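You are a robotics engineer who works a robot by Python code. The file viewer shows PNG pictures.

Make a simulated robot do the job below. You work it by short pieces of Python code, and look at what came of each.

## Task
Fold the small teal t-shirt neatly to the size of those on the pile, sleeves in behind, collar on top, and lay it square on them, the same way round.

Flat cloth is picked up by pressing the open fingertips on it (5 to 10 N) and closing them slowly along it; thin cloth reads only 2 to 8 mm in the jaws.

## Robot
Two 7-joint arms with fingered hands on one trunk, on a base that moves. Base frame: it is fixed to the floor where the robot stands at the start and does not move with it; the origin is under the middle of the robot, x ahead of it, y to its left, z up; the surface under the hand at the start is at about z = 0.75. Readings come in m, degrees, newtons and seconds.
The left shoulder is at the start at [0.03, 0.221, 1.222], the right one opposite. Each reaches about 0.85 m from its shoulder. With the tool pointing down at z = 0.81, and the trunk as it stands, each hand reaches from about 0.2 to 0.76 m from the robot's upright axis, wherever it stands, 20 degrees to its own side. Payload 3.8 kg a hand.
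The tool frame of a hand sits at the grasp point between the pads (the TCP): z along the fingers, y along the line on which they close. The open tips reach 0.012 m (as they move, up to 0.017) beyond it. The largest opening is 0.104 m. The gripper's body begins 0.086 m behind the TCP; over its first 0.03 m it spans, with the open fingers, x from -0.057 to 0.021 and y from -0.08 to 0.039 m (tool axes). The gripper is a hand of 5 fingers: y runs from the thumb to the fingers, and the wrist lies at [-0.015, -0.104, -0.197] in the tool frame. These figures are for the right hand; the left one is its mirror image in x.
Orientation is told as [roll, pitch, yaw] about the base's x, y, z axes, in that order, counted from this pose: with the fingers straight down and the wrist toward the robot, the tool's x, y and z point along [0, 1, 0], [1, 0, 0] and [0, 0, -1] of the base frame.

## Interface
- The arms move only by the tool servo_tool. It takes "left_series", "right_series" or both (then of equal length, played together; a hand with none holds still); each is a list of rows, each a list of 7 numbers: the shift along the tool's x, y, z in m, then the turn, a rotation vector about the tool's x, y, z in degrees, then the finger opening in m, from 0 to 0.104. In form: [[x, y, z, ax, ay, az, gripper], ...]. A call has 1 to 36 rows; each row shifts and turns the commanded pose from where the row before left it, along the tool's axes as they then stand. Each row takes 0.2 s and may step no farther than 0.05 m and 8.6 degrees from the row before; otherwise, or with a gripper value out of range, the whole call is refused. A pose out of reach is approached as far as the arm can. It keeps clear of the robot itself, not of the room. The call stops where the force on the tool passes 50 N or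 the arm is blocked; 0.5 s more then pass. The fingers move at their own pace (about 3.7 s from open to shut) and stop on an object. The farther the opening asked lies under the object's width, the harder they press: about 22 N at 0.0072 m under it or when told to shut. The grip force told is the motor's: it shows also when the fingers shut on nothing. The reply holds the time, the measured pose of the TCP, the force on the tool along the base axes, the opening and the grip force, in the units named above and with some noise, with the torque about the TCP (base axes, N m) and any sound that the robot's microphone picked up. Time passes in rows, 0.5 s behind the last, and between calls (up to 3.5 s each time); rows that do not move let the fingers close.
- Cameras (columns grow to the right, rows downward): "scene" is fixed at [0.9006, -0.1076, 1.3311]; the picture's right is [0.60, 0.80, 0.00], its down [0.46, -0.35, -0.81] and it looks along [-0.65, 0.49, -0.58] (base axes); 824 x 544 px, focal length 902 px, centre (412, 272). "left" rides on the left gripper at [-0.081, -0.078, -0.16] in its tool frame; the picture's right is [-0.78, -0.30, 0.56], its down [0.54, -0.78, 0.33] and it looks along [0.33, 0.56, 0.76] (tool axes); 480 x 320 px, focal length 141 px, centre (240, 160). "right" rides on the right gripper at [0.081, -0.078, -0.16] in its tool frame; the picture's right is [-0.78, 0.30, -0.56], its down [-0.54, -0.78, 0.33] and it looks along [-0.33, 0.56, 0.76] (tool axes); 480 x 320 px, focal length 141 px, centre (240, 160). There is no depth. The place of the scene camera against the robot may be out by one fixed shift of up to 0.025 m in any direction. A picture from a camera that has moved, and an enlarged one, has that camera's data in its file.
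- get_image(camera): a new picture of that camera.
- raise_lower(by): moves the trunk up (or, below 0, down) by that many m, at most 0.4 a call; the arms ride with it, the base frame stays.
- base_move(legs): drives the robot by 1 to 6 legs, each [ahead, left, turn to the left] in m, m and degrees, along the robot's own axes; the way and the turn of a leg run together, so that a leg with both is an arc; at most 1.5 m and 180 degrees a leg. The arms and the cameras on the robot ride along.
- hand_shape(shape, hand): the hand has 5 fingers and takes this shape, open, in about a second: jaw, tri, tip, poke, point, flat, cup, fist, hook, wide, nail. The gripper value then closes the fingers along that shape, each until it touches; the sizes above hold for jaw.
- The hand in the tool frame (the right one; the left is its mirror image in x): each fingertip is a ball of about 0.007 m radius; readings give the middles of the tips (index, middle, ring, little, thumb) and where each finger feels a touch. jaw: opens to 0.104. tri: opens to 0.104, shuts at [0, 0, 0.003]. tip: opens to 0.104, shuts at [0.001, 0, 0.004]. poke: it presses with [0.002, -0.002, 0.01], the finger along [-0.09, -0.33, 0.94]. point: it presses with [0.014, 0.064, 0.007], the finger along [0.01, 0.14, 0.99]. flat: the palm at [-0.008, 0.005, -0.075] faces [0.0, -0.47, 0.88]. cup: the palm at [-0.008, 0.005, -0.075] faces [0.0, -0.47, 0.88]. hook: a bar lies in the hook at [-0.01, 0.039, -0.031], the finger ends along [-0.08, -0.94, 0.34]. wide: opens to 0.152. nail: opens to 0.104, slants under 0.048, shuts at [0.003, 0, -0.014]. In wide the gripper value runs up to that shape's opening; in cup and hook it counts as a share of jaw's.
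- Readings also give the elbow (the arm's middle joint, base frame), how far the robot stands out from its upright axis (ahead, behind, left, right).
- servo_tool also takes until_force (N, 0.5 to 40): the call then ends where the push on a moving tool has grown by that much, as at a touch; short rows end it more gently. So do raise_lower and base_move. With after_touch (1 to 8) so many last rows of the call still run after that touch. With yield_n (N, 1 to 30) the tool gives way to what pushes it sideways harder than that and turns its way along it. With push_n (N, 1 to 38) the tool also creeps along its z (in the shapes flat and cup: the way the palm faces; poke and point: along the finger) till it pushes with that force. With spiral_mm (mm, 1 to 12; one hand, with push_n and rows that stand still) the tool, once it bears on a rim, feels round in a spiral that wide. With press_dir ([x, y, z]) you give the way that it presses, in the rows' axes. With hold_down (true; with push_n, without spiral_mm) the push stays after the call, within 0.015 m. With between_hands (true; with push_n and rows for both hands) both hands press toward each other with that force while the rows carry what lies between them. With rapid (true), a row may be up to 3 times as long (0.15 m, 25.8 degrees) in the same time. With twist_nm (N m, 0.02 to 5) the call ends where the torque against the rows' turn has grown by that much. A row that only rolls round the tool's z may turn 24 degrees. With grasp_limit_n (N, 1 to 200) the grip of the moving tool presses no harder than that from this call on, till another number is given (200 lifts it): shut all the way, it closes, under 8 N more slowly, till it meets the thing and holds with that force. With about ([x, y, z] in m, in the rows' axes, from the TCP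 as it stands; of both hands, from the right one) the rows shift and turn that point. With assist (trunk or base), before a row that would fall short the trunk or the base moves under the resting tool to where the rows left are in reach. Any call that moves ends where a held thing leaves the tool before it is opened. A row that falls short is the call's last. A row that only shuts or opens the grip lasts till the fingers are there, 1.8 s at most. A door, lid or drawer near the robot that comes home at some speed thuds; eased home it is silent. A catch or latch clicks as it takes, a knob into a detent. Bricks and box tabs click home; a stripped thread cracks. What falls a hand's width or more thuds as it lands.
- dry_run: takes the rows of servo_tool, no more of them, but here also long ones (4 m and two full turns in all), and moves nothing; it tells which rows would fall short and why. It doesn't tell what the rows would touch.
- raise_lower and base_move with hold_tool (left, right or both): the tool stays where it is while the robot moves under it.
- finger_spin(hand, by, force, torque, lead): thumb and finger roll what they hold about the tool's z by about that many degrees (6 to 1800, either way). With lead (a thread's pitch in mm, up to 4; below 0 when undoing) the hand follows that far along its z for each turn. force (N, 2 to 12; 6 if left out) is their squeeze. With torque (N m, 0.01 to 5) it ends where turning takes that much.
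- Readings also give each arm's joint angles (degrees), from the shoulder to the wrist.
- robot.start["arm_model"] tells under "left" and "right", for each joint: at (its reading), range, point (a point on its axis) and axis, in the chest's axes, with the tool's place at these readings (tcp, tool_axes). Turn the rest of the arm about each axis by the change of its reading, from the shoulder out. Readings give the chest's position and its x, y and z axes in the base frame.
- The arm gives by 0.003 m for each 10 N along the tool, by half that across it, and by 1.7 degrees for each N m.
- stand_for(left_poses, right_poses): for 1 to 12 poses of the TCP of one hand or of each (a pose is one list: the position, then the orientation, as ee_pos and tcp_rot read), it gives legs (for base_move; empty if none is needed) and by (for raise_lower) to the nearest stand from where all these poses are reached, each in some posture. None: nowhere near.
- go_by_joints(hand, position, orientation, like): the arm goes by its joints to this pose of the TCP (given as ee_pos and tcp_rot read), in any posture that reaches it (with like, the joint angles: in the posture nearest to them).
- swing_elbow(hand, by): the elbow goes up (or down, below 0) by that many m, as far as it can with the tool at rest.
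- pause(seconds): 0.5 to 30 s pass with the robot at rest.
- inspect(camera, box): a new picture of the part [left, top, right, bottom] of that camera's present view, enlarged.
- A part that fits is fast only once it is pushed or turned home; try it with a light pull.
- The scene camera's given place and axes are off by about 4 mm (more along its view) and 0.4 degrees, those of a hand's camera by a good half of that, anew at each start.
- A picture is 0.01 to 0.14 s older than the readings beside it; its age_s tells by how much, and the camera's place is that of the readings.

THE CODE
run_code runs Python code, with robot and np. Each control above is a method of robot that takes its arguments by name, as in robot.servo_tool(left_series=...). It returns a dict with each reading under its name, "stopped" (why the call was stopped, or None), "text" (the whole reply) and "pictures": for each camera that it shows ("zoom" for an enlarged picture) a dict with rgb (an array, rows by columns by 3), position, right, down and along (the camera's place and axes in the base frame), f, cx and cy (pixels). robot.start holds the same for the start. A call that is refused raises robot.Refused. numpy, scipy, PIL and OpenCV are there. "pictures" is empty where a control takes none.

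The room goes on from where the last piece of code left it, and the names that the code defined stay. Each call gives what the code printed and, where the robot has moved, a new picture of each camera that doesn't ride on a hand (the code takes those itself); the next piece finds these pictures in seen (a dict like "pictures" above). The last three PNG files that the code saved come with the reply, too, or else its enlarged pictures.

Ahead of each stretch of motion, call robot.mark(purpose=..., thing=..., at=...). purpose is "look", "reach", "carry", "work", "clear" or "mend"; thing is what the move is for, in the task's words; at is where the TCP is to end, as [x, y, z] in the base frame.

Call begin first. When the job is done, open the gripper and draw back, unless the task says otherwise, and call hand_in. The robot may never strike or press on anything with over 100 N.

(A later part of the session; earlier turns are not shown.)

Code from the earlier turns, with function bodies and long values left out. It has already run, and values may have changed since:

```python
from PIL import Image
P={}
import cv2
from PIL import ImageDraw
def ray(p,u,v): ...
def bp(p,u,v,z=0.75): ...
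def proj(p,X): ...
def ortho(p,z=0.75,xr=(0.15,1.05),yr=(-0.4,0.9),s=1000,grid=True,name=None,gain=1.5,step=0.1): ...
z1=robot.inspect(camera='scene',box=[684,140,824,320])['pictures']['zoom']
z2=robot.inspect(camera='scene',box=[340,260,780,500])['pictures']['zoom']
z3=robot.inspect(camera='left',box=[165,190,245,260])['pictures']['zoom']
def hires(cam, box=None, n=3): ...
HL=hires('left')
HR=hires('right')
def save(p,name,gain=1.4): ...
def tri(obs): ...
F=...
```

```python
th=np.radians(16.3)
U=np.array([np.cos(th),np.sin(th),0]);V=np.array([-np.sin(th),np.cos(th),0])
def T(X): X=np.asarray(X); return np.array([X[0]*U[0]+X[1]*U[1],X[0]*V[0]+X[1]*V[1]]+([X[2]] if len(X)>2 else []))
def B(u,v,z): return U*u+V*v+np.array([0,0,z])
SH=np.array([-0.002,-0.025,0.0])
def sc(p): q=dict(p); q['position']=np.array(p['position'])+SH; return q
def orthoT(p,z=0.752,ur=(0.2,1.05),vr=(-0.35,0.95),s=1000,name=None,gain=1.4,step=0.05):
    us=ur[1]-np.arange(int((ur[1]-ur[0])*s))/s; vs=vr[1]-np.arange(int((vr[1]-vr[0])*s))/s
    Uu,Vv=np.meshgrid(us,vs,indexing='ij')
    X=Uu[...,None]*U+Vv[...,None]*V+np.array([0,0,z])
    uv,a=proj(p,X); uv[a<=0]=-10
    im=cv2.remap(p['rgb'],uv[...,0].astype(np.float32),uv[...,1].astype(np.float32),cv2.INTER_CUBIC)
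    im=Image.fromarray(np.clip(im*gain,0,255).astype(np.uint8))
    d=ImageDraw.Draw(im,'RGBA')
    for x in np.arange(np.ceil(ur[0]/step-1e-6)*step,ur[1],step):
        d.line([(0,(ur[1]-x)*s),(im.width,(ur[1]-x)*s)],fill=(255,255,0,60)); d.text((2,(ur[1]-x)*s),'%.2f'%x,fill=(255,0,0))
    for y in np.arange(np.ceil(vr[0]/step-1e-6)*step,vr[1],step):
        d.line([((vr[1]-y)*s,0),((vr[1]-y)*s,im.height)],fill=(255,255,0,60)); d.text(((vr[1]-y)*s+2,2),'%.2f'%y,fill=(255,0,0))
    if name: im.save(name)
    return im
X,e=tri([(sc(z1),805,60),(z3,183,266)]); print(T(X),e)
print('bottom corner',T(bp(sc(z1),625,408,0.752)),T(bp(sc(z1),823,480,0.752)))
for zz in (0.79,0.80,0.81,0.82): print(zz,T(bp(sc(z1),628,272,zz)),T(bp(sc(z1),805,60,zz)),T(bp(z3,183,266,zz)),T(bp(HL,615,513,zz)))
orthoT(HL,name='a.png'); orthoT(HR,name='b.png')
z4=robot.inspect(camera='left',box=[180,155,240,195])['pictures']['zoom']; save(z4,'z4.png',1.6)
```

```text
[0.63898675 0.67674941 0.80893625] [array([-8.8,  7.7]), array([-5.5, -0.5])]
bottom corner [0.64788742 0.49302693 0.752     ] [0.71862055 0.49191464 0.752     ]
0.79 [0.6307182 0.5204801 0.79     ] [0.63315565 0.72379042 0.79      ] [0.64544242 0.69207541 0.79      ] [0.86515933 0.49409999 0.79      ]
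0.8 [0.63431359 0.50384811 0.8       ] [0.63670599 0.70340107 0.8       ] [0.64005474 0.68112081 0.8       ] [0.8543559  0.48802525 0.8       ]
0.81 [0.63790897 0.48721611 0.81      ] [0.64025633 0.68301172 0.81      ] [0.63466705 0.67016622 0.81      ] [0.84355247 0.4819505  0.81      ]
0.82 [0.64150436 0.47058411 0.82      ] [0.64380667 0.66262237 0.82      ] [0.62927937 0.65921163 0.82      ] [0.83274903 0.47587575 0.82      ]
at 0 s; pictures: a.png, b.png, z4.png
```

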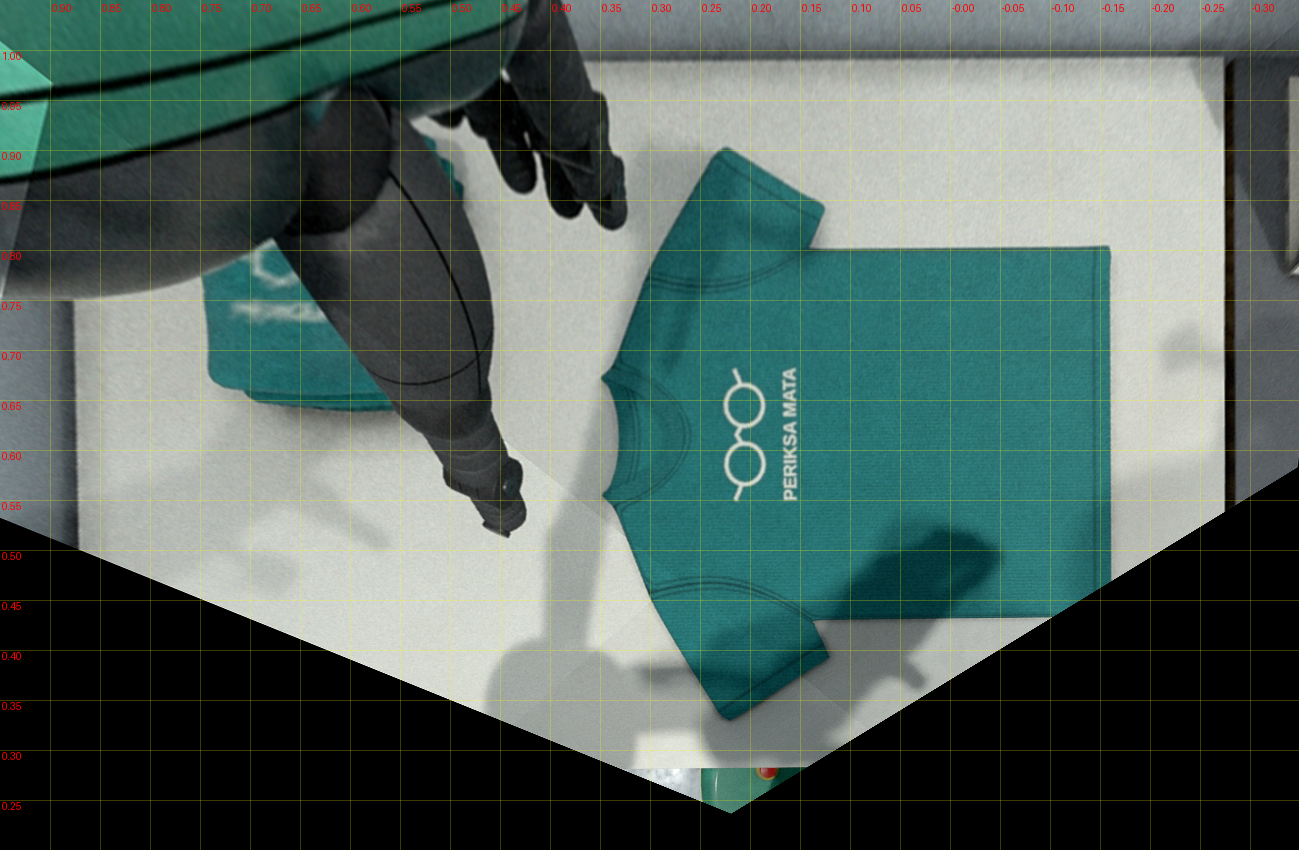

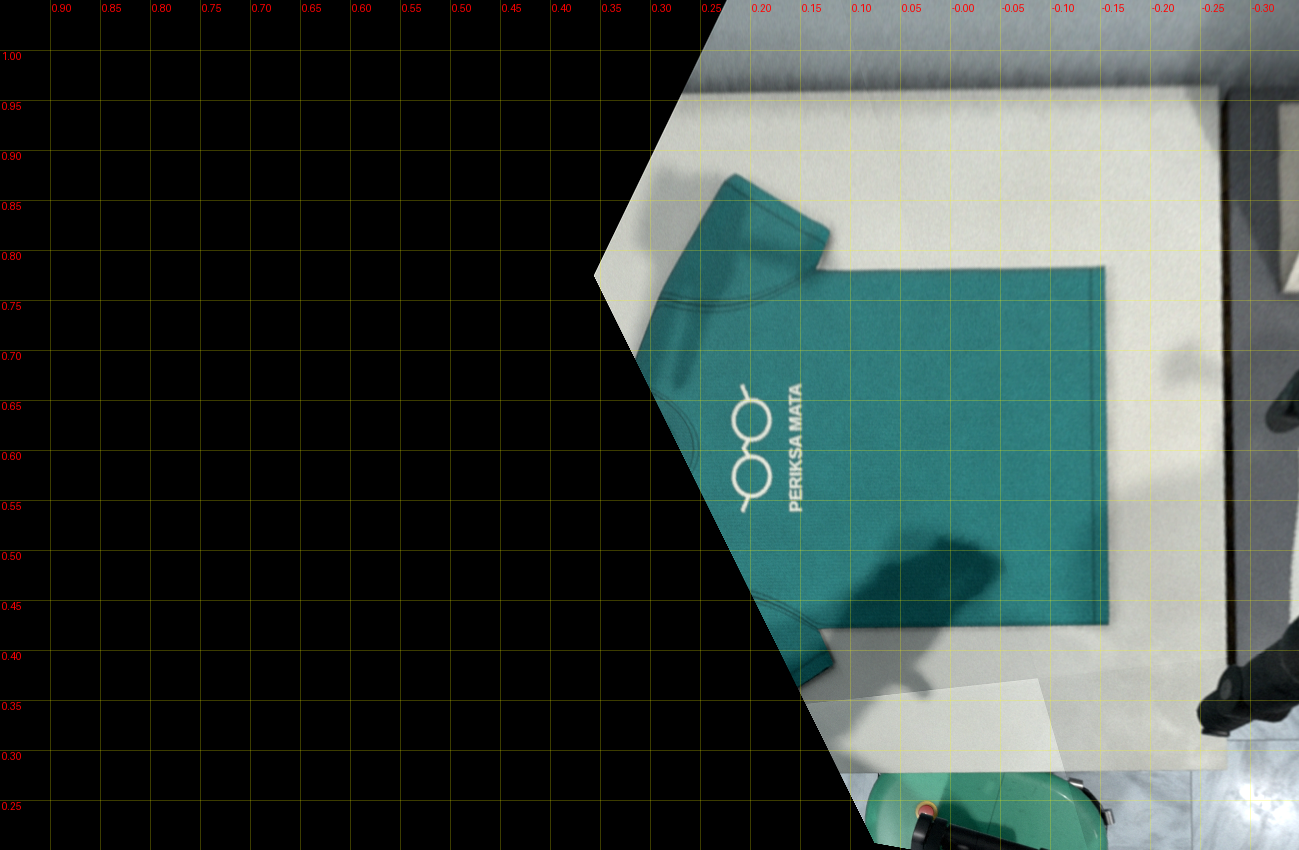

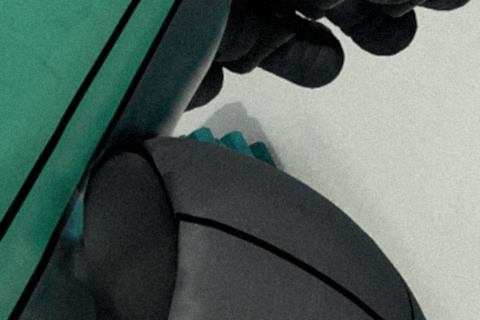

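```python
from scipy.spatial.transform import Rotation as Rot, Slerp
R0=np.array([[0,1,0],[1,0,0],[0,0,-1]],float).T
def Rrpy(rpy): return Rot.from_euler('xyz',rpy,degrees=True).as_matrix()@R0
def rpy(R): return Rot.from_matrix(R@R0.T).as_euler('xyz',degrees=True)
def Rt(yaw=0,tilt=0,roll=0): return Rrpy([roll,-tilt,np.degrees(th)+yaw])
last=robot.start
def cur(h,r=None):
    r=r or last; return np.array(r[h+'_ee_pos']),Rrpy(r[h+'_tcp_rot'])
def rows_from(start,poses):
    p,R=start; out=[]
    for q,S,g in poses:
        out.append([*map(float,R.T@(q-p)),*map(float,Rot.from_matrix(R.T@S).as_rotvec(degrees=True)),float(g)]); p,R=q,S
    return out
def pair(c,phi,half,z,tilt=0,toe=0,roll=0,g=0):
    a=np.radians(phi); e=np.array([-np.sin(a),np.cos(a)]); c=np.array(c)
    return (B(*(c+half*e),z),Rt(phi-toe,tilt,-roll),g),(B(*(c-half*e),z),Rt(phi+toe,tilt,roll),g)
def dry(ps):
    r=robot.dry_run(left_series=rows_from(cur('left'),[p[0] for p in ps]),right_series=rows_from(cur('right'),[p[1] for p in ps])); return r['text']
for phi,S in((-30,(0.55,0.12)),(-40,(0.56,0.12)),(0,(0.53,0.08))):
    a=np.radians(phi); n=np.array([np.cos(a),np.sin(a)]); e=np.array([-np.sin(a),np.cos(a)]); cf=np.array(S)-0.0975*n
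    ps=[pair((0.515,0.08),0,0.212,0.765),pair((0.55,0.08),0,0.212,0.95,20),pair(cf+0.02*n,phi,0.212,1.135,35),pair(cf+0.2*n,phi,0.212,0.95,30),pair(cf,phi,0.212,0.775,30),pair(cf,phi,0.212,0.86,20)]
    print(phi,dry(ps))
    ps=[pair(S,phi+45,0.14,0.88,0,10,8),pair(S,phi+90,0.08,0.82,0,10,8),pair(S,phi+90,0.08,0.765,0,10,8),pair(S,phi+80,0.08,1.05,20,10,8),pair(S,0,0.08,1.08,30,10,8)]
    print('  op2',dry(ps))
```

```text
-30 right hand would fall short: row 3 (row 3: the arm would meet the robot's body; short by 0.014 m and 2.0 degrees; another posture of the arm reaches the last pose; with assist the robot looks for a place from which the rows are in reach)
left fingertips at the last pose, as now bent (base frame): [[0.502, 0.48, 0.877], [0.507, 0.496, 0.877], [0.511, 0.512, 0.881], [0.506, 0.529, 0.898], [0.397, 0.512, 0.838]]
right fingertips at the last pose, as now bent (base frame): [[0.405, 0.079, 0.877], [0.402, 0.062, 0.877], [0.397, 0.046, 0.881], [0.385, 0.034, 0.898], [0.296, 0.1, 0.838]]
  op2 left hand would fall short: row 5 (row 5: joint 4 at its end (1 is at the shoulder); short by 0.048 m and 34.0 degrees; another posture of the arm reaches the last pose; with assist the robot looks for a place from which the rows are in reach)
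right hand would fall short: row 2, 3, 4 (row 2: joint 2 at its end (1 is at the shoulder); short by 0.073 m and 27.0 degrees; another posture of the arm reaches the last pose; with assist the robot looks for a place from which the rows are in reach)
left fingertips at the last pose, as now bent (base frame): [[0.523, 0.345, 1.108], [0.524, 0.362, 1.105], [0.522, 0.38, 1.107], [0.509, 0.396, 1.12], [0.422, 0.34, 1.049]]
right fingertips at the last pose, as now bent (base frame): [[0.56, 0.221, 1.108], [0.569, 0.207, 1.105], [0.576, 0.192, 1.107], [0.575, 0.171, 1.12], [0.472, 0.171, 1.049]]
-40 right hand would fall short: row 3, 4 (row 3: the arm would meet the robot's body; short by 0.065 m and 9.0 degrees; another posture of the arm reaches the last pose; with assist the robot looks for a place from which the rows are in reach)
left fingertips at the last pose, as now bent (base frame): [[0.548, 0.478, 0.877], [0.556, 0.493, 0.877], [0.563, 0.509, 0.881], [0.56, 0.526, 0.898], [0.45, 0.528, 0.838]]
right fingertips at the last pose, as now bent (base frame): [[0.383, 0.1, 0.877], [0.377, 0.084, 0.877], [0.369, 0.069, 0.88], [0.355, 0.059, 0.898], [0.279, 0.139, 0.838]]
  op2 right hand would fall short: row 2, 3, 4 (row 2: joint 2 at its end (1 is at the shoulder); short by 0.055 m and 21.0 degrees; another posture of the arm reaches the last pose; with assist the robot looks for a place from which the rows are in reach)
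left fingertips at the last pose, as now bent (base frame): [[0.533, 0.348, 1.108], [0.534, 0.365, 1.105], [0.532, 0.382, 1.107], [0.519, 0.399, 1.12], [0.431, 0.343, 1.049]]
right fingertips at the last pose, as now bent (base frame): [[0.569, 0.224, 1.108], [0.579, 0.21, 1.105], [0.586, 0.194, 1.107], [0.585, 0.174, 1.12], [0.481, 0.174, 1.049]]
0 left hand would fall short: row 3, 4 (row 3: joint 4 at its end (1 is at the shoulder); short by 0.099 m and 7.0 degrees; another posture of the arm reaches the last pose; with assist the robot looks for a place from which the rows are in reach)
left fingertips at the last pose, as now bent (base frame): [[0.388, 0.412, 0.877], [0.385, 0.428, 0.877], [0.379, 0.444, 0.881], [0.366, 0.456, 0.898], [0.281, 0.386, 0.838]]
right fingertips at the last pose, as now bent (base frame): [[0.504, 0.016, 0.877], [0.51, 0.0, 0.877], [0.514, -0.017, 0.881], [0.51, -0.033, 0.898], [0.4, -0.021, 0.838]]
  op2 left hand would fall short: row 4, 5 (row 4: the arm would meet the robot's body; short by 0.098 m and 7.0 degrees; another posture of the arm reaches the last pose; with assist the robot looks for a place from which the rows are in reach)
right hand would fall short: row 1, 2, 3, 4, 5 (row 1: the arm is stretched; short by 0.029 m and 7.0 degrees; another posture of the arm reaches the last pose; with assist the robot looks for a place from which the rows are in reach)
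left fingertips at the last pose, as now bent (base frame): [[0.515, 0.301, 1.108], [0.516, 0.318, 1.105], [0.514, 0.336, 1.107], [0.501, 0.352, 1.12], [0.414, 0.297, 1.049]]
right fingertips at the last pose, as now bent (base frame): [[0.552, 0.177, 1.107], [0.561, 0.163, 1.105], [0.568, 0.148, 1.106], [0.567, 0.127, 1.12], [0.464, 0.127, 1.049]]
at 0 s; pictures: scene
```

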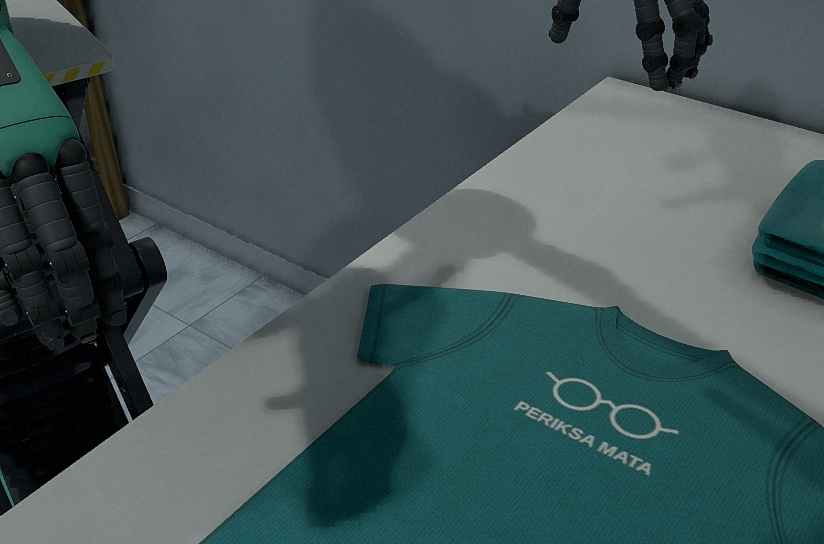

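```python
import re,time
def emu(ps,bu,bv,h,dz=0):
    # poses as seen from a base at table coords (bu,bv), heading h to the table, mapped onto the present stand
    x,y,hd=last['robot x, y, heading']
    Rz=Rot.from_euler('z',hd-(np.degrees(th)+h),degrees=True).as_matrix(); b=B(bu,bv,dz); o=np.array([x,y,0])
    return [tuple((Rz@(q-b)+o,Rz@S,g) for q,S,g in pp) for pp in ps]
def short(t):
    t=[re.sub(r'\(1 is at the shoulder\)|; another posture.*|; with assist.*|hand would fall short','',l) for l in t.split('\n') if 'fingertips' not in l]; return ' || '.join(t)
def op1(phi,S):
    a=np.radians(phi); n=np.array([np.cos(a),np.sin(a)]); cf=np.array(S)-0.0975*n
    return [pair((0.515,0.08),0,0.212,0.765),pair((0.53,0.08),0,0.212,0.95,15),pair(cf+0.02*n,phi,0.212,1.135,30),pair(cf+0.2*n,phi,0.212,0.95,30),pair(cf,phi,0.212,0.775,30),pair(cf,phi,0.212,0.86,20)]
def op2(phi,S,toe=10,roll=8):
    return [pair(S,phi+45,0.14,0.88,0,toe,roll),pair(S,phi+90,0.08,0.82,0,toe,roll),pair(S,phi+90,0.08,0.765,0,toe,roll),pair(S,phi+80,0.08,1.05,20,toe,roll)]
t0=time.time()
for b in((0.0,0.08,0),(0.05,0.08,0),(0.05,0.0,0),(0.05,0.15,-15)):
  for dz in (0,0.1):
    for phi,S in((-30,(0.57,0.10)),(-45,(0.6,0.08))):
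        print(b,dz,phi,'op1',short(dry(emu(op1(phi,S),*b,dz))))
        print('      op2',short(dry(emu(op2(phi,S),*b,dz))))
print(time.time()-t0)
```

```text
(0.0, 0.08, 0) 0 -30 op1 every row is in reach
      op2 right : row 2, 3, 4 (row 2: the arm is stretched; short by 0.025 m and 9.0 degrees
(0.0, 0.08, 0) 0 -45 op1 left : row 4, 5 (row 4: the arm is stretched; short by 0.108 m and 0.0 degrees || right : row 3 (row 3: the arm would meet the robot's body; short by 0.022 m and 4.0 degrees
      op2 right : row 2, 3, 4 (row 2: the arm is stretched; short by 0.011 m and 4.0 degrees
(0.0, 0.08, 0) 0.1 -30 op1 left : row 4 (row 4: the arm is stretched; short by 0.014 m and 0.0 degrees
      op2 right : row 2, 3, 4 (row 2: the arm is stretched; short by 0.056 m and 22.0 degrees
(0.0, 0.08, 0) 0.1 -45 op1 left : row 4, 5, 6 (row 4: the arm is stretched; short by 0.143 m and 0.0 degrees; the last pose is in reach with the trunk moved by -0.1 m
      op2 right : row 2, 3, 4 (row 2: the arm is stretched; short by 0.041 m and 15.0 degrees
(0.05, 0.08, 0) 0 -30 op1 right : row 3, 4 (row 3: joint 4 at its end ; short by 0.158 m and 21.0 degrees
      op2 right : row 3 (row 3: the arm is stretched; short by 0.008 m and 0.0 degrees
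(0.05, 0.08, 0) 0 -45 op1 left : row 4 (row 4: the arm is stretched; short by 0.024 m and 0.0 degrees || right : row 3 (row 3: the arm would meet the robot's body; short by 0.032 m and 6.0 degrees
      op2 every row is in reach
(0.05, 0.08, 0) 0.1 -30 op1 right : row 3, 5 (row 3: joint 4 at its end ; short by 0.085 m and 12.0 degrees
      op2 right : row 2, 3, 4 (row 2: the arm is stretched; short by 0.02 m and 7.0 degrees
(0.05, 0.08, 0) 0.1 -45 op1 left : row 4, 5, 6 (row 4: the arm is stretched; short by 0.067 m and 0.0 degrees || right : row 5 (row 5: the arm would meet the robot's body; short by 0.032 m and 0.0 degrees
      op2 right : row 2, 3, 4 (row 2: the arm is stretched; short by 0.008 m and 3.0 degrees
(0.05, 0.0, 0) 0 -30 op1 right : row 3 (row 3: the arm would meet the robot's body; short by 0.027 m and 4.0 degrees
      op2 right : row 3 (row 3: the arm is stretched; short by 0.053 m and 0.0 degrees
(0.05, 0.0, 0) 0 -45 op1 left : row 4, 5 (row 4: the arm is stretched; short by 0.036 m and 0.0 degrees || right : row 3, 4 (row 3: the arm would meet the robot's body; short by 0.074 m and 14.0 degrees
      op2 right : row 3 (row 3: the arm is stretched; short by 0.004 m and 0.0 degrees
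(0.05, 0.0, 0) 0.1 -30 op1 right : row 5 (row 5: the arm would meet the robot's body; short by 0.042 m and 0.0 degrees
      op2 right : row 2, 3, 4 (row 2: the arm is stretched; short by 0.032 m and 12.0 degrees
(0.05, 0.0, 0) 0.1 -45 op1 left : row 4, 5, 6 (row 4: the arm is stretched; short by 0.082 m and 0.0 degrees || right : row 3 (row 3: the arm would meet the robot's body; short by 0.017 m and 3.0 degrees
      op2 right : row 2, 3, 4 (row 2: the arm is stretched; short by 0.016 m and 6.0 degrees
(0.05, 0.15, -15) 0 -30 op1 right : row 3, 4 (row 3: joint 4 at its end ; short by 0.078 m and 11.0 degrees
      op2 right : row 2, 3, 4 (row 2: the arm is stretched; short by 0.027 m and 10.0 degrees
(0.05, 0.15, -15) 0 -45 op1 right : row 3 (row 3: the arm would meet the robot's body; short by 0.007 m and 1.0 degrees
      op2 right : row 2, 3, 4 (row 2: the arm is stretched; short by 0.016 m and 6.0 degrees
(0.05, 0.15, -15) 0.1 -30 op1 right : row 3 (row 3: joint 4 at its end ; short by 0.031 m and 4.0 degrees
      op2 right : row 2, 3, 4 (row 2: the arm is stretched; short by 0.062 m and 23.0 degrees
(0.05, 0.15, -15) 0.1 -45 op1 right : row 5 (row 5: the arm would meet the robot's body; short by 0.01 m and 0.0 degrees
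      op2 right : row 2, 3, 4 (row 2: the arm is stretched; short by 0.048 m and 18.0 degrees
11.318952083587646
at 0 s; pictures: scene
```

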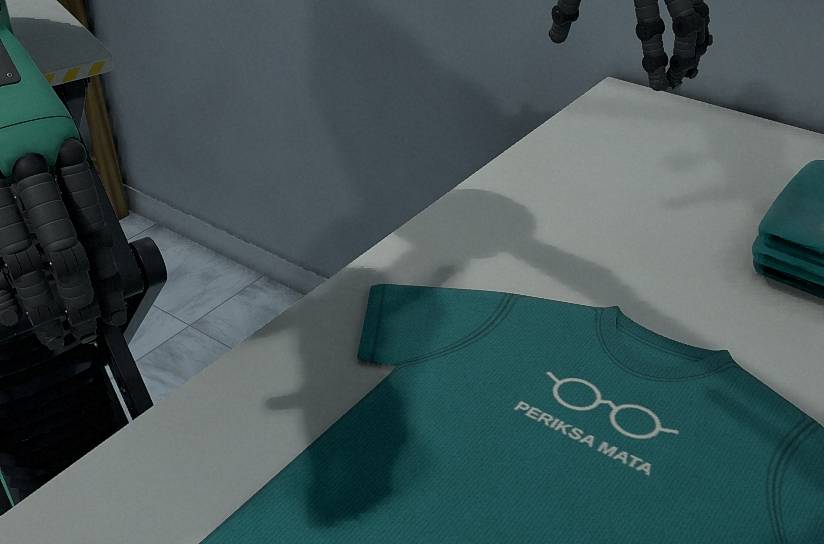

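```python
def op1(phi,S,top=1.115,back=0.03,zr=0.905):
    a=np.radians(phi); n=np.array([np.cos(a),np.sin(a)]); cf=np.array(S)-0.0975*n+0.03*n
    return [pair((0.515,0.08),0,0.212,0.765),pair((0.55,0.08),0,0.212,0.85,10),pair((0.56,0.1),phi*0.3,0.212,0.98,20),pair(cf-back*n,phi,0.212,top,30),pair(cf+0.07*n,phi,0.212,1.02,30),pair(cf+0.17*n,phi,0.212,zr,30),pair(cf,phi,0.212,0.775,30),pair(cf-0.05*n,phi,0.212,0.86,20)]
for phi,S in((-30,(0.56,0.10)),(-30,(0.58,0.10)),(-30,(0.58,0.06)),(-35,(0.58,0.10)),(-35,(0.58,0.06)),(-25,(0.57,0.08)),(-20,(0.57,0.06))):
    print(phi,S,short(dry(op1(phi,S))))
print(tri([(sc(P['scene']),150,262),(HR,185,885)]))
print(tri([(HL,1382,823),(HR,192,858)]))
for b in((0.05,0.0,15),(0.08,0.0,20),(0.08,0.05,15),(0.1,-0.05,25),(0.1,0.05,20)):
    print(b,short(dry(emu(op2(-30,(0.58,0.10)),*b))))
```

```text
-30 (0.56, 0.1) right : row 4 (row 4: the arm would meet the robot's body; short by 0.018 m and 2.0 degrees
-30 (0.58, 0.1) right : row 4 (row 4: the arm would meet the robot's body; short by 0.009 m and 1.0 degrees
-30 (0.58, 0.06) every row is in reach
-35 (0.58, 0.1) right : row 4, 5 (row 4: the arm would meet the robot's body; short by 0.037 m and 4.0 degrees
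-35 (0.58, 0.06) right : row 4 (row 4: the arm would meet the robot's body; short by 0.018 m and 2.0 degrees
-25 (0.57, 0.08) every row is in reach
-20 (0.57, 0.06) every row is in reach
(array([0.25512545, 0.0720735 , 0.88680464]), [array([ 3.6, -0.4]), array([6.2, 5. ])])
(array([0.07098645, 0.13333106, 0.2442306 ]), [array([1.9, 1.7]), array([ 1.3, -1.8])])
(0.05, 0.0, 15) every row is in reach
(0.08, 0.0, 20) every row is in reach
(0.08, 0.05, 15) every row is in reach
(0.1, -0.05, 25) every row is in reach
(0.1, 0.05, 20) every row is in reach
at 0 s; pictures: scene
```

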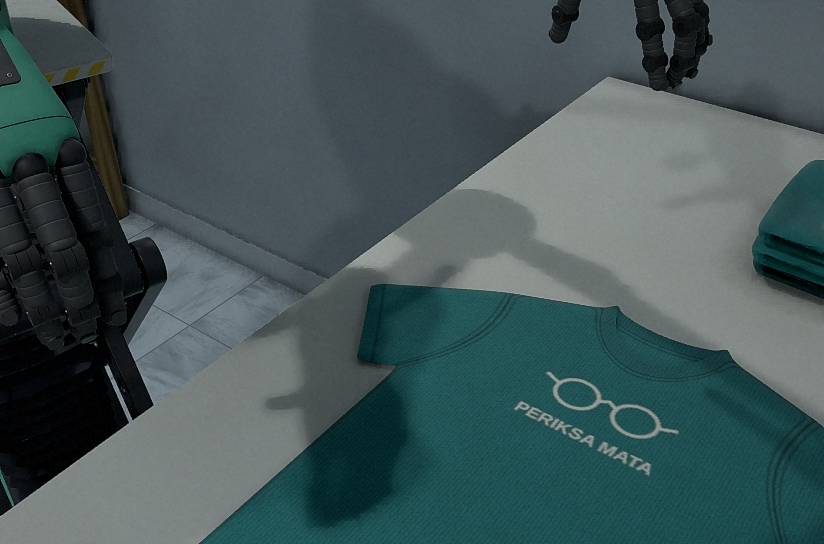

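```python
from scipy.interpolate import PchipInterpolator
def path(wps,step=0.03,rstep=6,ease=True,n=None):
    # wps: dict hand -> list of (p,R,g), first is the start; smooth path through them, same timing for both hands
    hs=list(wps); m=len(wps[hs[0]])
    seg=[max(max(np.linalg.norm(wps[h][i+1][0]-wps[h][i][0])/step,np.degrees(Rot.from_matrix(wps[h][i][1].T@wps[h][i+1][1]).magnitude())/rstep,0.3) for h in hs) for i in range(m-1)]
    s=np.r_[0,np.cumsum(seg)]
    N=n or int(np.ceil(s[-1]*1.1+(2 if ease else 0)))
    w=np.ones(N)
    if ease and N>=5: w[0]=w[-1]=0.35; w[1]=w[-2]=0.75
    t=np.cumsum(w)/w.sum()*s[-1]; t[-1]=s[-1]
    out={}
    for h in hs:
        pp=PchipInterpolator(s,np.array([a[0] for a in wps[h]]))(t)
        RR=Slerp(s,Rot.from_matrix(np.array([a[1] for a in wps[h]])))(t).as_matrix()
        gg=np.interp(t,s,[a[2] for a in wps[h]])
        out[h]=rows_from(wps[h][0][:2],list(zip(pp,RR,gg)))
    return out
G={'left':0.104,'right':0.104}
def show(r):
    print('t',r['clock'],'stopped',r['stopped'])
    for h in('left','right'):
        if h+'_ee_pos' in r: print(h,'uvz',T(r[h+'_ee_pos']).round(4),'rot',r[h+'_tcp_rot'],'F',r[h+'_contact_force'],'gap',r[h+'_finger_gap'],'gf',r[h+'_gripper_force'],'q',r[h+'_joint angles'])
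def servo(**k):
    global last
    r=robot.servo_tool(**k); last=r
    for h in G:
        if h+'_series' in k: G[h]=k[h+'_series'][-1][6]
    show(r); return r
def go(L=None,Rr=None,step=0.03,rstep=6,check=False,n=None,ease=True,**k):
    w={}
    if L: w['left']=[(*cur('left'),G['left'])]+list(L)
    if Rr: w['right']=[(*cur('right'),G['right'])]+list(Rr)
    o=path(w,step,rstep,ease,n); ser={h+'_series':o[h] for h in o}
    t=short(robot.dry_run(**ser)['text']); print('rows',len(list(o.values())[0]),t)
    if check or 'every row' not in t: return None
    return servo(**ser,**k)
def go2(ps,**k): return go([p[0] for p in ps],[p[1] for p in ps],**k)
gl=(0.515,0.292); gr=(0.515,-0.130)
robot.mark(purpose='reach',thing='small teal t-shirt',at=list(B(*gl,0.80)))
r=go([(B(*gl,0.80),Rt(),0.062)],[(B(*gr,0.80),Rt(),0.062)],step=0.035)
print(r['text'])
HL=hires('left',[160,60,480,320]); HR=hires('right',[0,60,320,320])
save(HL,'hl.png'); save(HR,'hr.png')
```

```text
rows 10 every row is in reach
t 2.6 stopped None
left uvz [0.5142 0.2921 0.8004] rot [0.1, -0.2, 16.4] F [0.3, -0.2, 0.1] gap 0.0617 gf 0.1 q [-12.9, 26.5, 18.1, 110.6, 23.1, -63.1, 11.4]
right uvz [ 0.5151 -0.1301  0.7998] rot [0.0, -0.2, 16.4] F [-0.2, 0.0, -0.3] gap 0.0611 gf 0.1 q [34.5, 10.0, -48.3, 83.4, 9.8, -65.1, 32.5]
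clock: 2.6
left_ee_pos: [0.4115, 0.4247, 0.8004]
left_tcp_rot: [0.1, -0.2, 16.4]
left_contact_force: [0.3, -0.2, 0.1]
left_moment: [0.02, 0.05, 0.02]
left_finger_gap: 0.0617
left_gripper_force: 0.1
left_shape: jaw
left_fingertips: [[-0.0059, 0.0379, 0.004], [0.0112, 0.0378, 0.0042], [0.0263, 0.0389, 0.0007], [0.043, 0.0401, -0.0119], [-0.001, -0.0377, 0.0026]]
left_joint angles: [-12.9, 26.5, 18.1, 110.6, 23.1, -63.1, 11.4]
left_elbow: [-0.0178, 0.36, 0.968]
right_ee_pos: [0.5309, 0.0197, 0.7998]
right_tcp_rot: [0.0, -0.2, 16.4]
right_contact_force: [-0.2, 0.0, -0.3]
right_moment: [0.0, -0.04, -0.01]
right_finger_gap: 0.0611
right_gripper_force: 0.1
right_shape: jaw
right_fingertips: [[0.0059, 0.0383, 0.0044], [-0.0107, 0.0374, 0.0038], [-0.0271, 0.0391, -0.0006], [-0.0423, 0.0407, -0.0118], [-0.0006, -0.0381, 0.0023]]
right_joint angles: [34.5, 10.0, -48.3, 83.4, 9.8, -65.1, 32.5]
right_elbow: [0.1949, -0.2499, 0.981]
left joints allow a turn about the tool's z of: [190.0, -210.0]
right joints allow a turn about the tool's z of: [70.0, -90.0]
trunk travel left (down, up): [-0.296, 0.16]
robot x, y, heading: [0.0001, -0.0002, -0.3]
stands out: [0.61, 0.32, 0.49, 0.32]
chest position: [-0.0101, -0.0003, 1.2245]
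chest axes: [[0.9976, 0.0, -0.0691], [0.0, 1.0, 0.0001], [0.0691, -0.0001, 0.9976]]
at 3 s; pictures: scene, hl.png, hr.png
```

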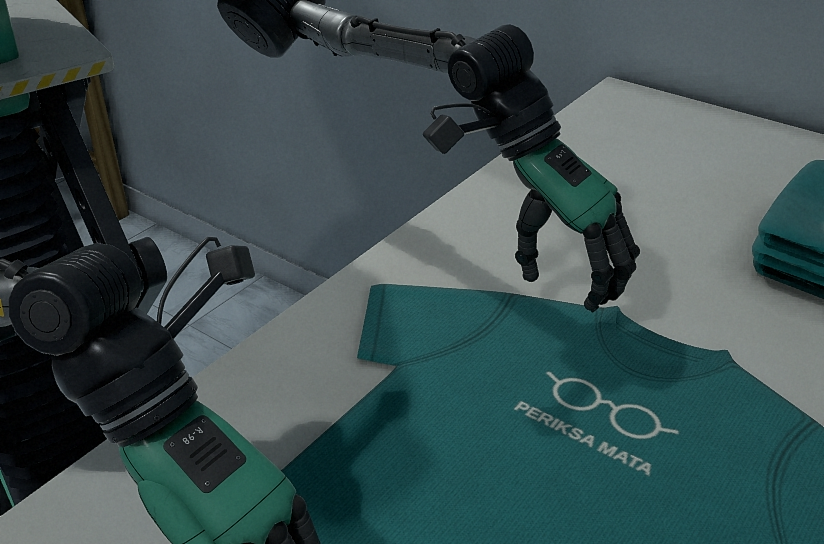

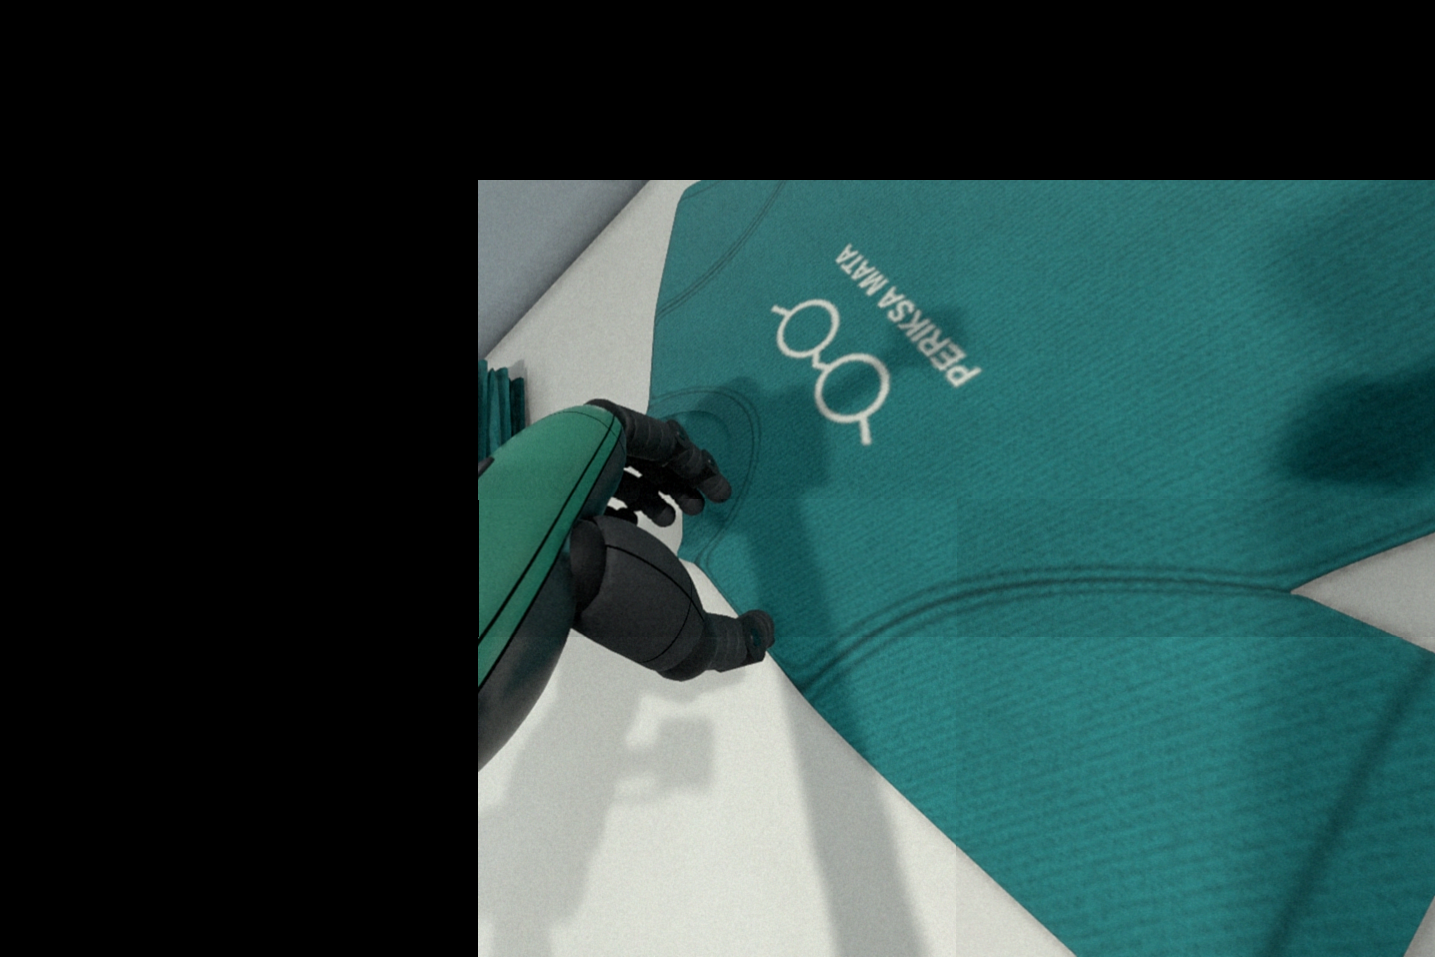

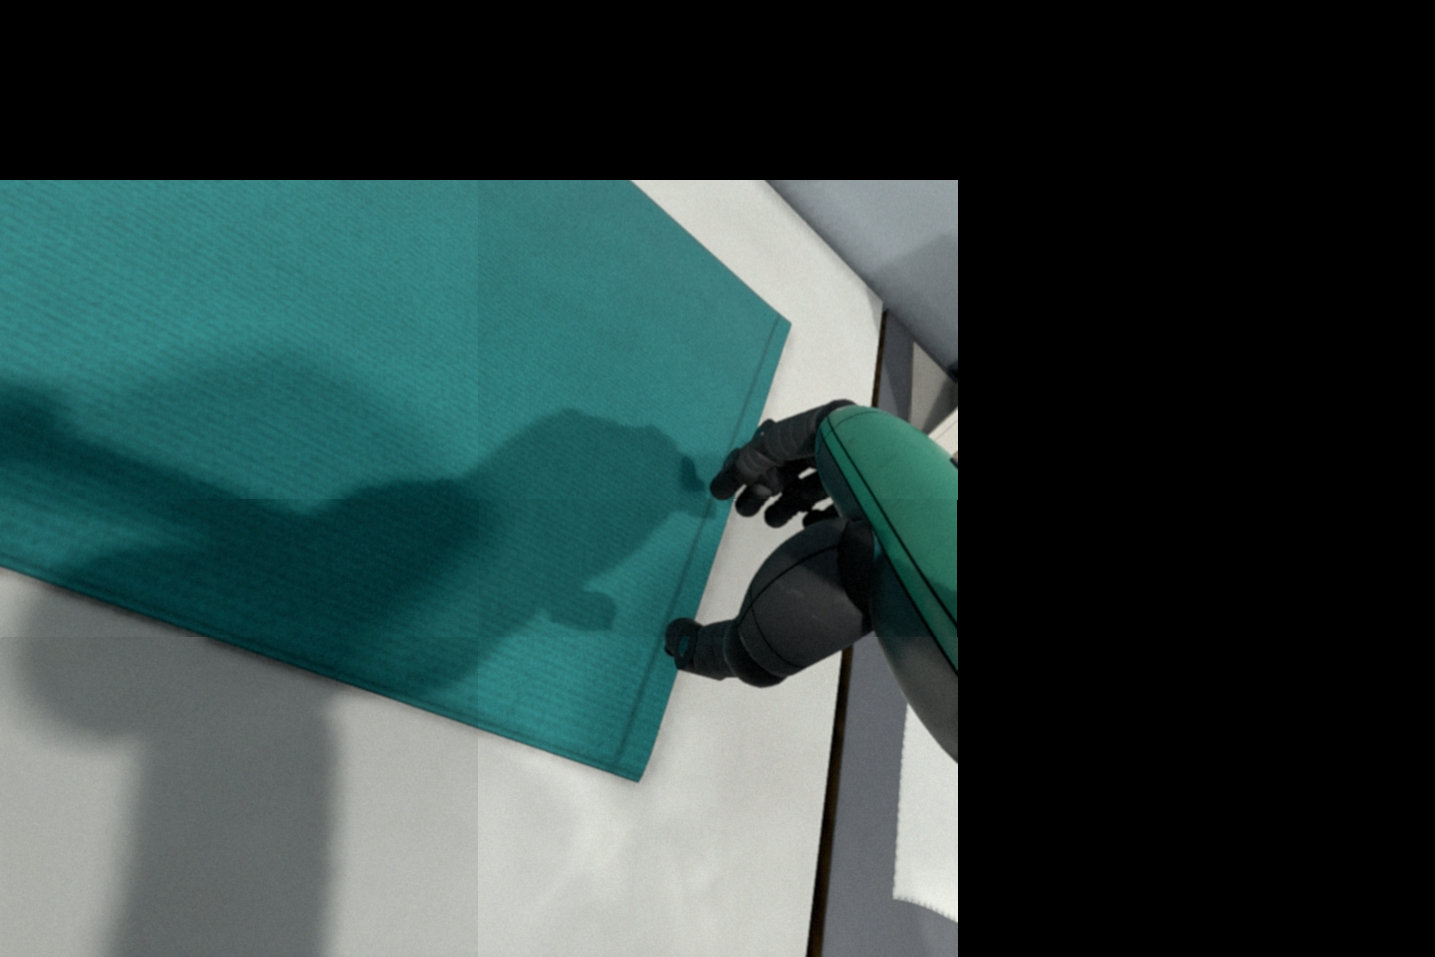

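```python
from scipy.optimize import least_squares
def big(p): q=dict(p); q.update(f=HL['f'],cx=HL['cx'],cy=HL['cy']); return q
HL0,HR0=big(P['left']),big(P['right']); HL1,HR1=HL,HR
def corr(p,x):
    A=np.array([p['right'],p['down'],p['along']]).T
    A2=A@Rot.from_rotvec(x[:3]).as_matrix(); q=dict(p)
    q.update(right=A2[:,0],down=A2[:,1],along=A2[:,2],position=np.array(p['position'])+A@x[3:6]); return q
obs=[]
for k,(a,b,c) in F.items():
    if a: obs.append((k,'left',HL0,a))
    if b: obs.append((k,'right',HR0,b))
    if c: obs.append((k,'scene',P['scene'],c))
for k,a in dict(ring1=(852,388),ring2=(807,328),npit=(1290,593),col1=(680,557)).items(): obs.append((k,'left',HL1,a))
for k,a in dict(fhem=(791,323),nhem=(639,782),tab=(883,304)).items(): obs.append((k,'right',HR1,a))
keys=list(F); ci={'left':0,'right':6,'scene':12}
fix=[]
for h,p,a in(('left',HL1,(718,488)),('right',HR1,(723,487))):
    o,R=cur(h); fix.append((h,p,a,o+R@np.array(last[h+'_fingertips'][0])))
o,R=cur('left'); fix.append(('scene',P['scene'],(593,303),o+R@np.array(last['left_fingertips'][0])))
def res(x):
    r=[]; Z=x[18]; pts=x[19:].reshape(-1,3)
    for k,c,p,a in obs: r+=list((proj(corr(p,x[ci[c]:ci[c]+6]),pts[keys.index(k)])[0]-a)/2)
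    for c,p,a,X in fix: r+=list((proj(corr(p,x[ci[c]:ci[c]+6]),X)[0]-a)/3)
    for c in ci: r+=list(x[ci[c]:ci[c]+3]/0.006)+list(x[ci[c]+3:ci[c]+6]/(0.02 if c=='scene' else 0.003))
    for i,k in enumerate(keys): r.append((pts[i,2]-Z+(0.004 if k=='tab' else 0))/0.003)
    return np.array(r)
x0=np.r_[np.zeros(18),0.752,np.concatenate([bp(HL0,*F[k][0]) if F[k][0] else bp(HR0,*F[k][1]) for k in keys])]
so=least_squares(res,x0); x=so.x; print('cost',so.cost,'Z',x[18])
CAL={c:x[ci[c]:ci[c]+6] for c in ci}
for c in CAL: print(c,np.degrees(CAL[c][:3]).round(2),CAL[c][3:].round(4))
for k,p in zip(keys,x[19:].reshape(-1,3)): print(k,T(p).round(4))
orthoT(corr(HL1,CAL['left']),z=x[18],ur=(0.35,0.75),vr=(0.05,0.5),s=2000,name='a.png')
orthoT(corr(HR1,CAL['right']),z=x[18],ur=(0.35,0.85),vr=(-0.3,0.1),s=2000,name='b.png')
```

```text
cost 19.549399550927664 Z 0.7522138337901475
left [0.16 0.02 0.42] [0.0015 0.0024 0.0018]
right [ 0.2  -0.04  0.69] [-0.0003 -0.0024 -0.0046]
scene [-0.09 -0.15 -0.19] [-0.0125  0.0092  0.0028]
ring1 [0.5824 0.2064 0.7536]
ring2 [0.6411 0.2065 0.7539]
npit [0.4274 0.1397 0.7509]
nslb [0.3917 0.1241 0.751 ]
fhem [ 0.7924 -0.1544  0.7522]
fpit [0.7981 0.1399 0.7518]
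fslb [0.8339 0.1254 0.752 ]
fslt [0.8945 0.2288 0.7524]
tab [ 0.9878 -0.2763  0.7452]
nslt [0.3294 0.2239 0.7527]
col1 [0.5526 0.3469 0.7529]
col2 [0.67   0.349  0.7527]
nhem [ 0.4266 -0.1543  0.7534]
at 3 s; pictures: a.png, b.png
```

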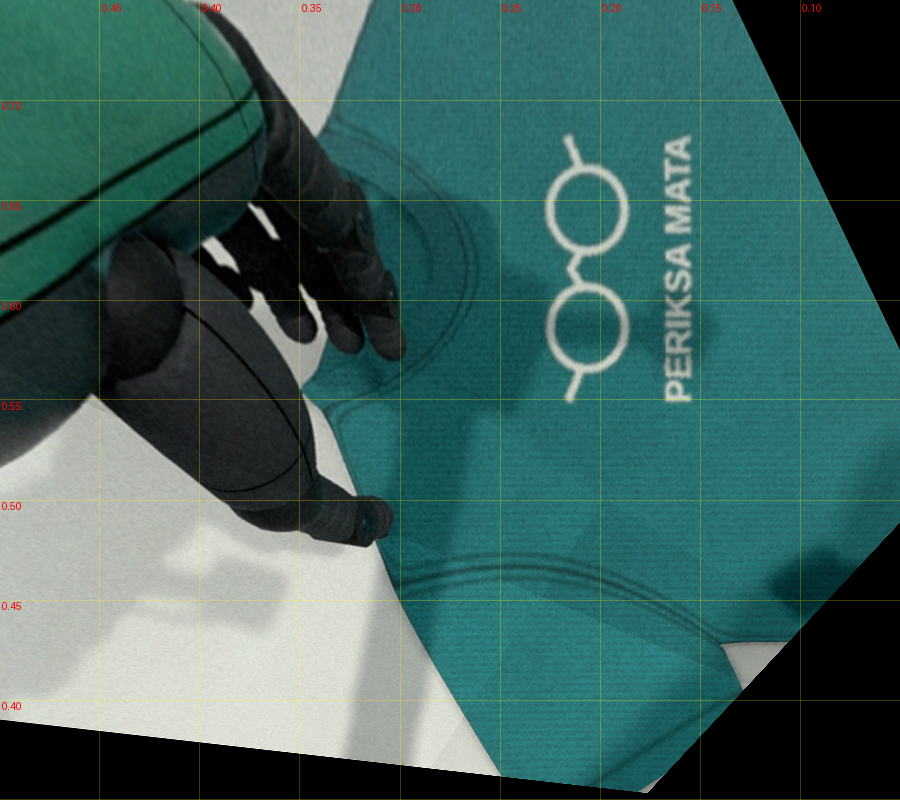

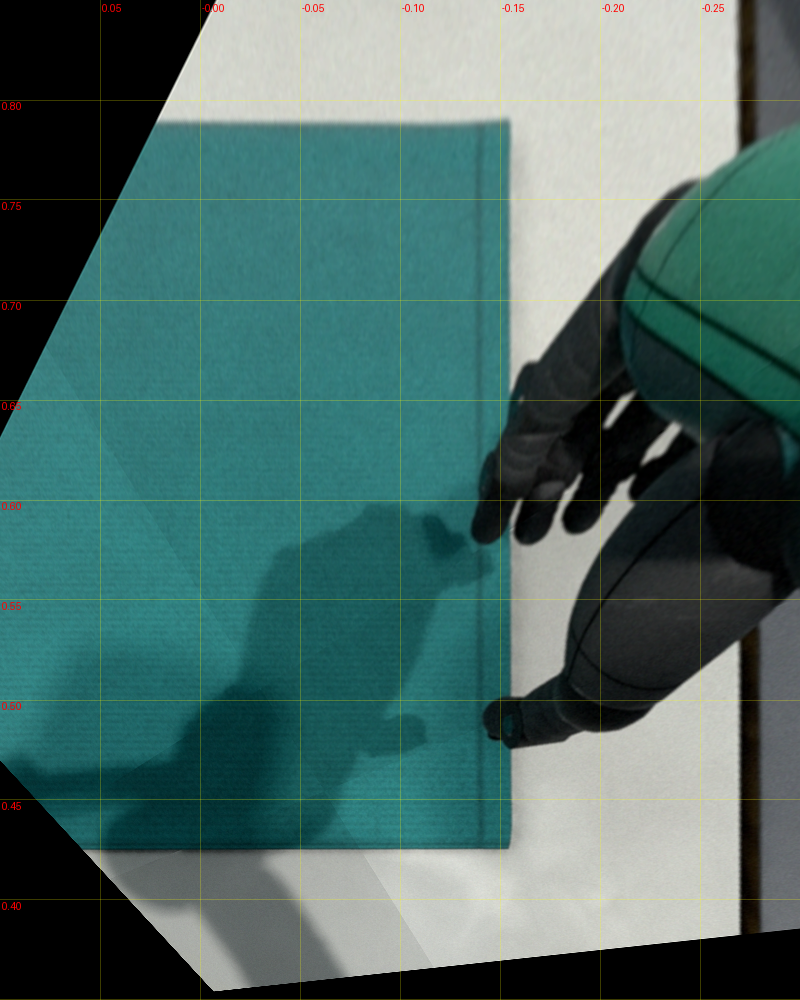

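```python
cs=lambda p:corr(p,CAL['scene']); cl=lambda p:corr(p,CAL['left']); cr=lambda p:corr(p,CAL['right'])
X,e=tri([(cs(z1),805,62),(cl(z3),183,266)]); print(T(X),e)
print('bottom',T(bp(cs(z1),625,408,0.752)),T(bp(cs(z1),823,480,0.752)))
for zz in (0.80,0.81,0.82): print(zz,T(bp(cs(z1),628,272,zz)).round(3),T(bp(cs(z1),805,60,zz)).round(3),T(bp(cl(z3),183,266,zz)).round(3),T(bp(cl(z4),200,128,zz)).round(3))
print('far bottom',T(bp(cl(z4),277,165,0.752)),T(bp(cl(HL1),524,378,0.752)))
z5=robot.inspect(camera='left',box=[120,100,200,170])['pictures']['zoom']; save(z5,'z5.png',1.8)
orthoT(cl(z3),z=0.812,ur=(0.58,0.9),vr=(0.45,0.75),s=2000,name='a.png',gain=1.7)
orthoT(cs(z1),z=0.812,ur=(0.58,0.9),vr=(0.45,0.75),s=2000,name='b.png',gain=1.7)
```

```text
[0.64006216 0.67618565 0.80624669] [array([-4.9,  4.4]), array([-3. , -0.2])]
bottom [0.6493223  0.49047844 0.752     ] [0.71881802 0.4898668  0.752     ]
0.8 [0.636 0.5   0.8  ] [0.638 0.695 0.8  ] [0.641 0.68  0.8  ] [0.858 0.487 0.8  ]
0.81 [0.64  0.483 0.81 ] [0.641 0.675 0.81 ] [0.636 0.669 0.81 ] [0.847 0.481 0.81 ]
0.82 [0.643 0.467 0.82 ] [0.645 0.655 0.82 ] [0.63  0.658 0.82 ] [0.836 0.475 0.82 ]
far bottom [0.84176801 0.48389768 0.752     ] [0.86934701 0.48858012 0.752     ]
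at 3 s; pictures: z5.png, a.png, b.png
```

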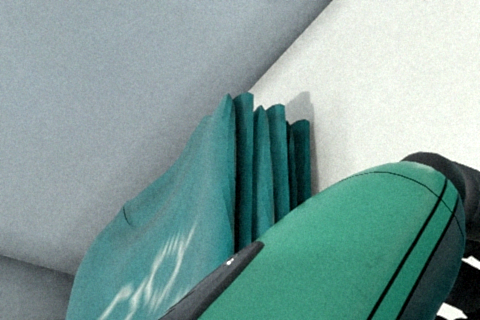

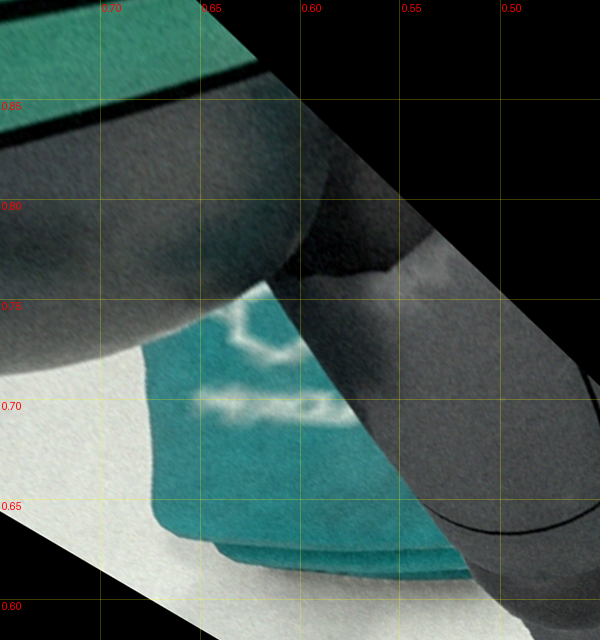

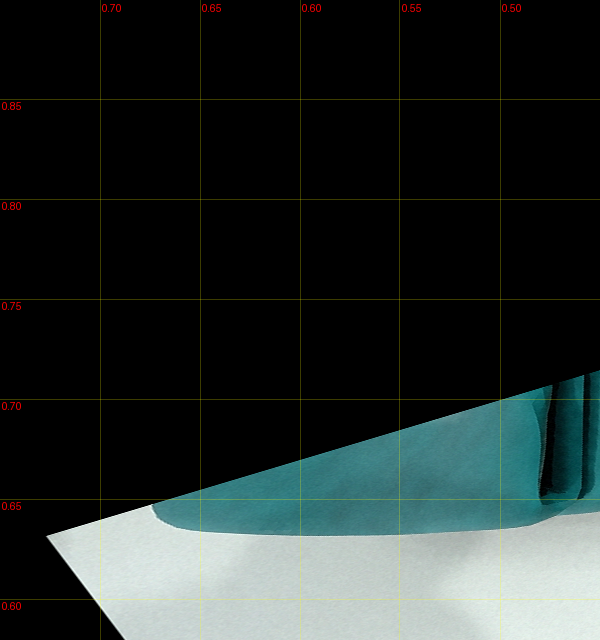

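```python
gl=(0.516,0.292); gr=(0.516,-0.130)
robot.mark(purpose='reach',thing='small teal t-shirt',at=list(B(*gl,0.762)))
r=go([(B(*gl,0.769),Rt(),0.062)],[(B(*gr,0.769),Rt(),0.062)],n=3)
still=lambda g,n:[[0,0,0,0,0,0,g]]*n
r=servo(left_series=still(0.062,5),right_series=still(0.062,5),push_n=7)
print(r['text'])
```

```text
rows 3 every row is in reach
t 3.7 stopped None
left uvz [0.5172 0.2918 0.7691] rot [-0.2, 0.3, 16.3] F [-0.3, -0.2, 0.3] gap 0.0628 gf 0.1 q [-11.9, 25.6, 16.2, 105.3, 22.4, -58.7, 10.3]
right uvz [ 0.5164 -0.1299  0.7693] rot [-0.1, -0.1, 16.3] F [0.0, 0.0, 0.0] gap 0.0617 gf 0.0 q [33.6, 8.9, -49.0, 78.4, 8.3, -60.4, 32.8]
t 5.2 stopped None
left uvz [0.517  0.2919 0.767 ] rot [-0.1, -0.3, 16.3] F [-0.2, 0.0, 7.0] gap 0.0609 gf 0.0 q [-12.1, 25.3, 16.1, 104.9, 22.1, -57.6, 10.2]
right uvz [ 0.5167 -0.1297  0.7584] rot [0.0, -0.1, 16.3] F [-0.9, 0.2, 5.9] gap 0.0617 gf 0.0 q [33.4, 8.2, -49.2, 76.1, 7.9, -58.4, 32.8]
clock: 5.2
left_ee_pos: [0.4143, 0.4253, 0.767]
left_tcp_rot: [-0.1, -0.3, 16.3]
left_contact_force: [-0.2, 0.0, 7.0]
left_mean force: [-0.5, 0.17, 5.3]
left_moment: [0.1, -0.24, 0.02]
left_finger_gap: 0.0609
left_gripper_force: 0.0
left_shape: jaw
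left_fingertips: [[-0.0059, 0.0379, 0.004], [0.0107, 0.0382, 0.0028], [0.0263, 0.0389, 0.0007], [0.0422, 0.0368, -0.0116], [-0.0002, -0.0393, 0.0031]]
left_joint angles: [-12.1, 25.3, 16.1, 104.9, 22.1, -57.6, 10.2]
left_elbow: [-0.0151, 0.3531, 0.9641]
right_ee_pos: [0.5323, 0.0205, 0.7584]
right_tcp_rot: [0.0, -0.1, 16.3]
right_contact_force: [-0.9, 0.2, 5.9]
right_mean force: [-0.08, -0.06, 1.87]
right_moment: [-0.06, 0.11, -0.02]
right_finger_gap: 0.0617
right_gripper_force: 0.0
right_shape: jaw
right_fingertips: [[0.0059, 0.0383, 0.0044], [-0.0104, 0.037, 0.004], [-0.0271, 0.0391, -0.0006], [-0.0423, 0.0407, -0.0118], [-0.0003, -0.04, 0.0027]]
right_joint angles: [33.4, 8.2, -49.2, 76.1, 7.9, -58.4, 32.8]
right_elbow: [0.1901, -0.241, 0.9772]
left joints allow a turn about the tool's z of: [190.0, -200.0]
right joints allow a turn about the tool's z of: [60.0, -80.0]
trunk travel left (down, up): [-0.296, 0.16]
robot x, y, heading: [0.0001, -0.0002, -0.3]
stands out: [0.61, 0.32, 0.49, 0.32]
chest position: [-0.0112, -0.0005, 1.2248]
chest axes: [[0.9977, 0.0, -0.0681], [0.0, 1.0, 0.0004], [0.0681, -0.0004, 0.9977]]
at 5 s; pictures: scene
```

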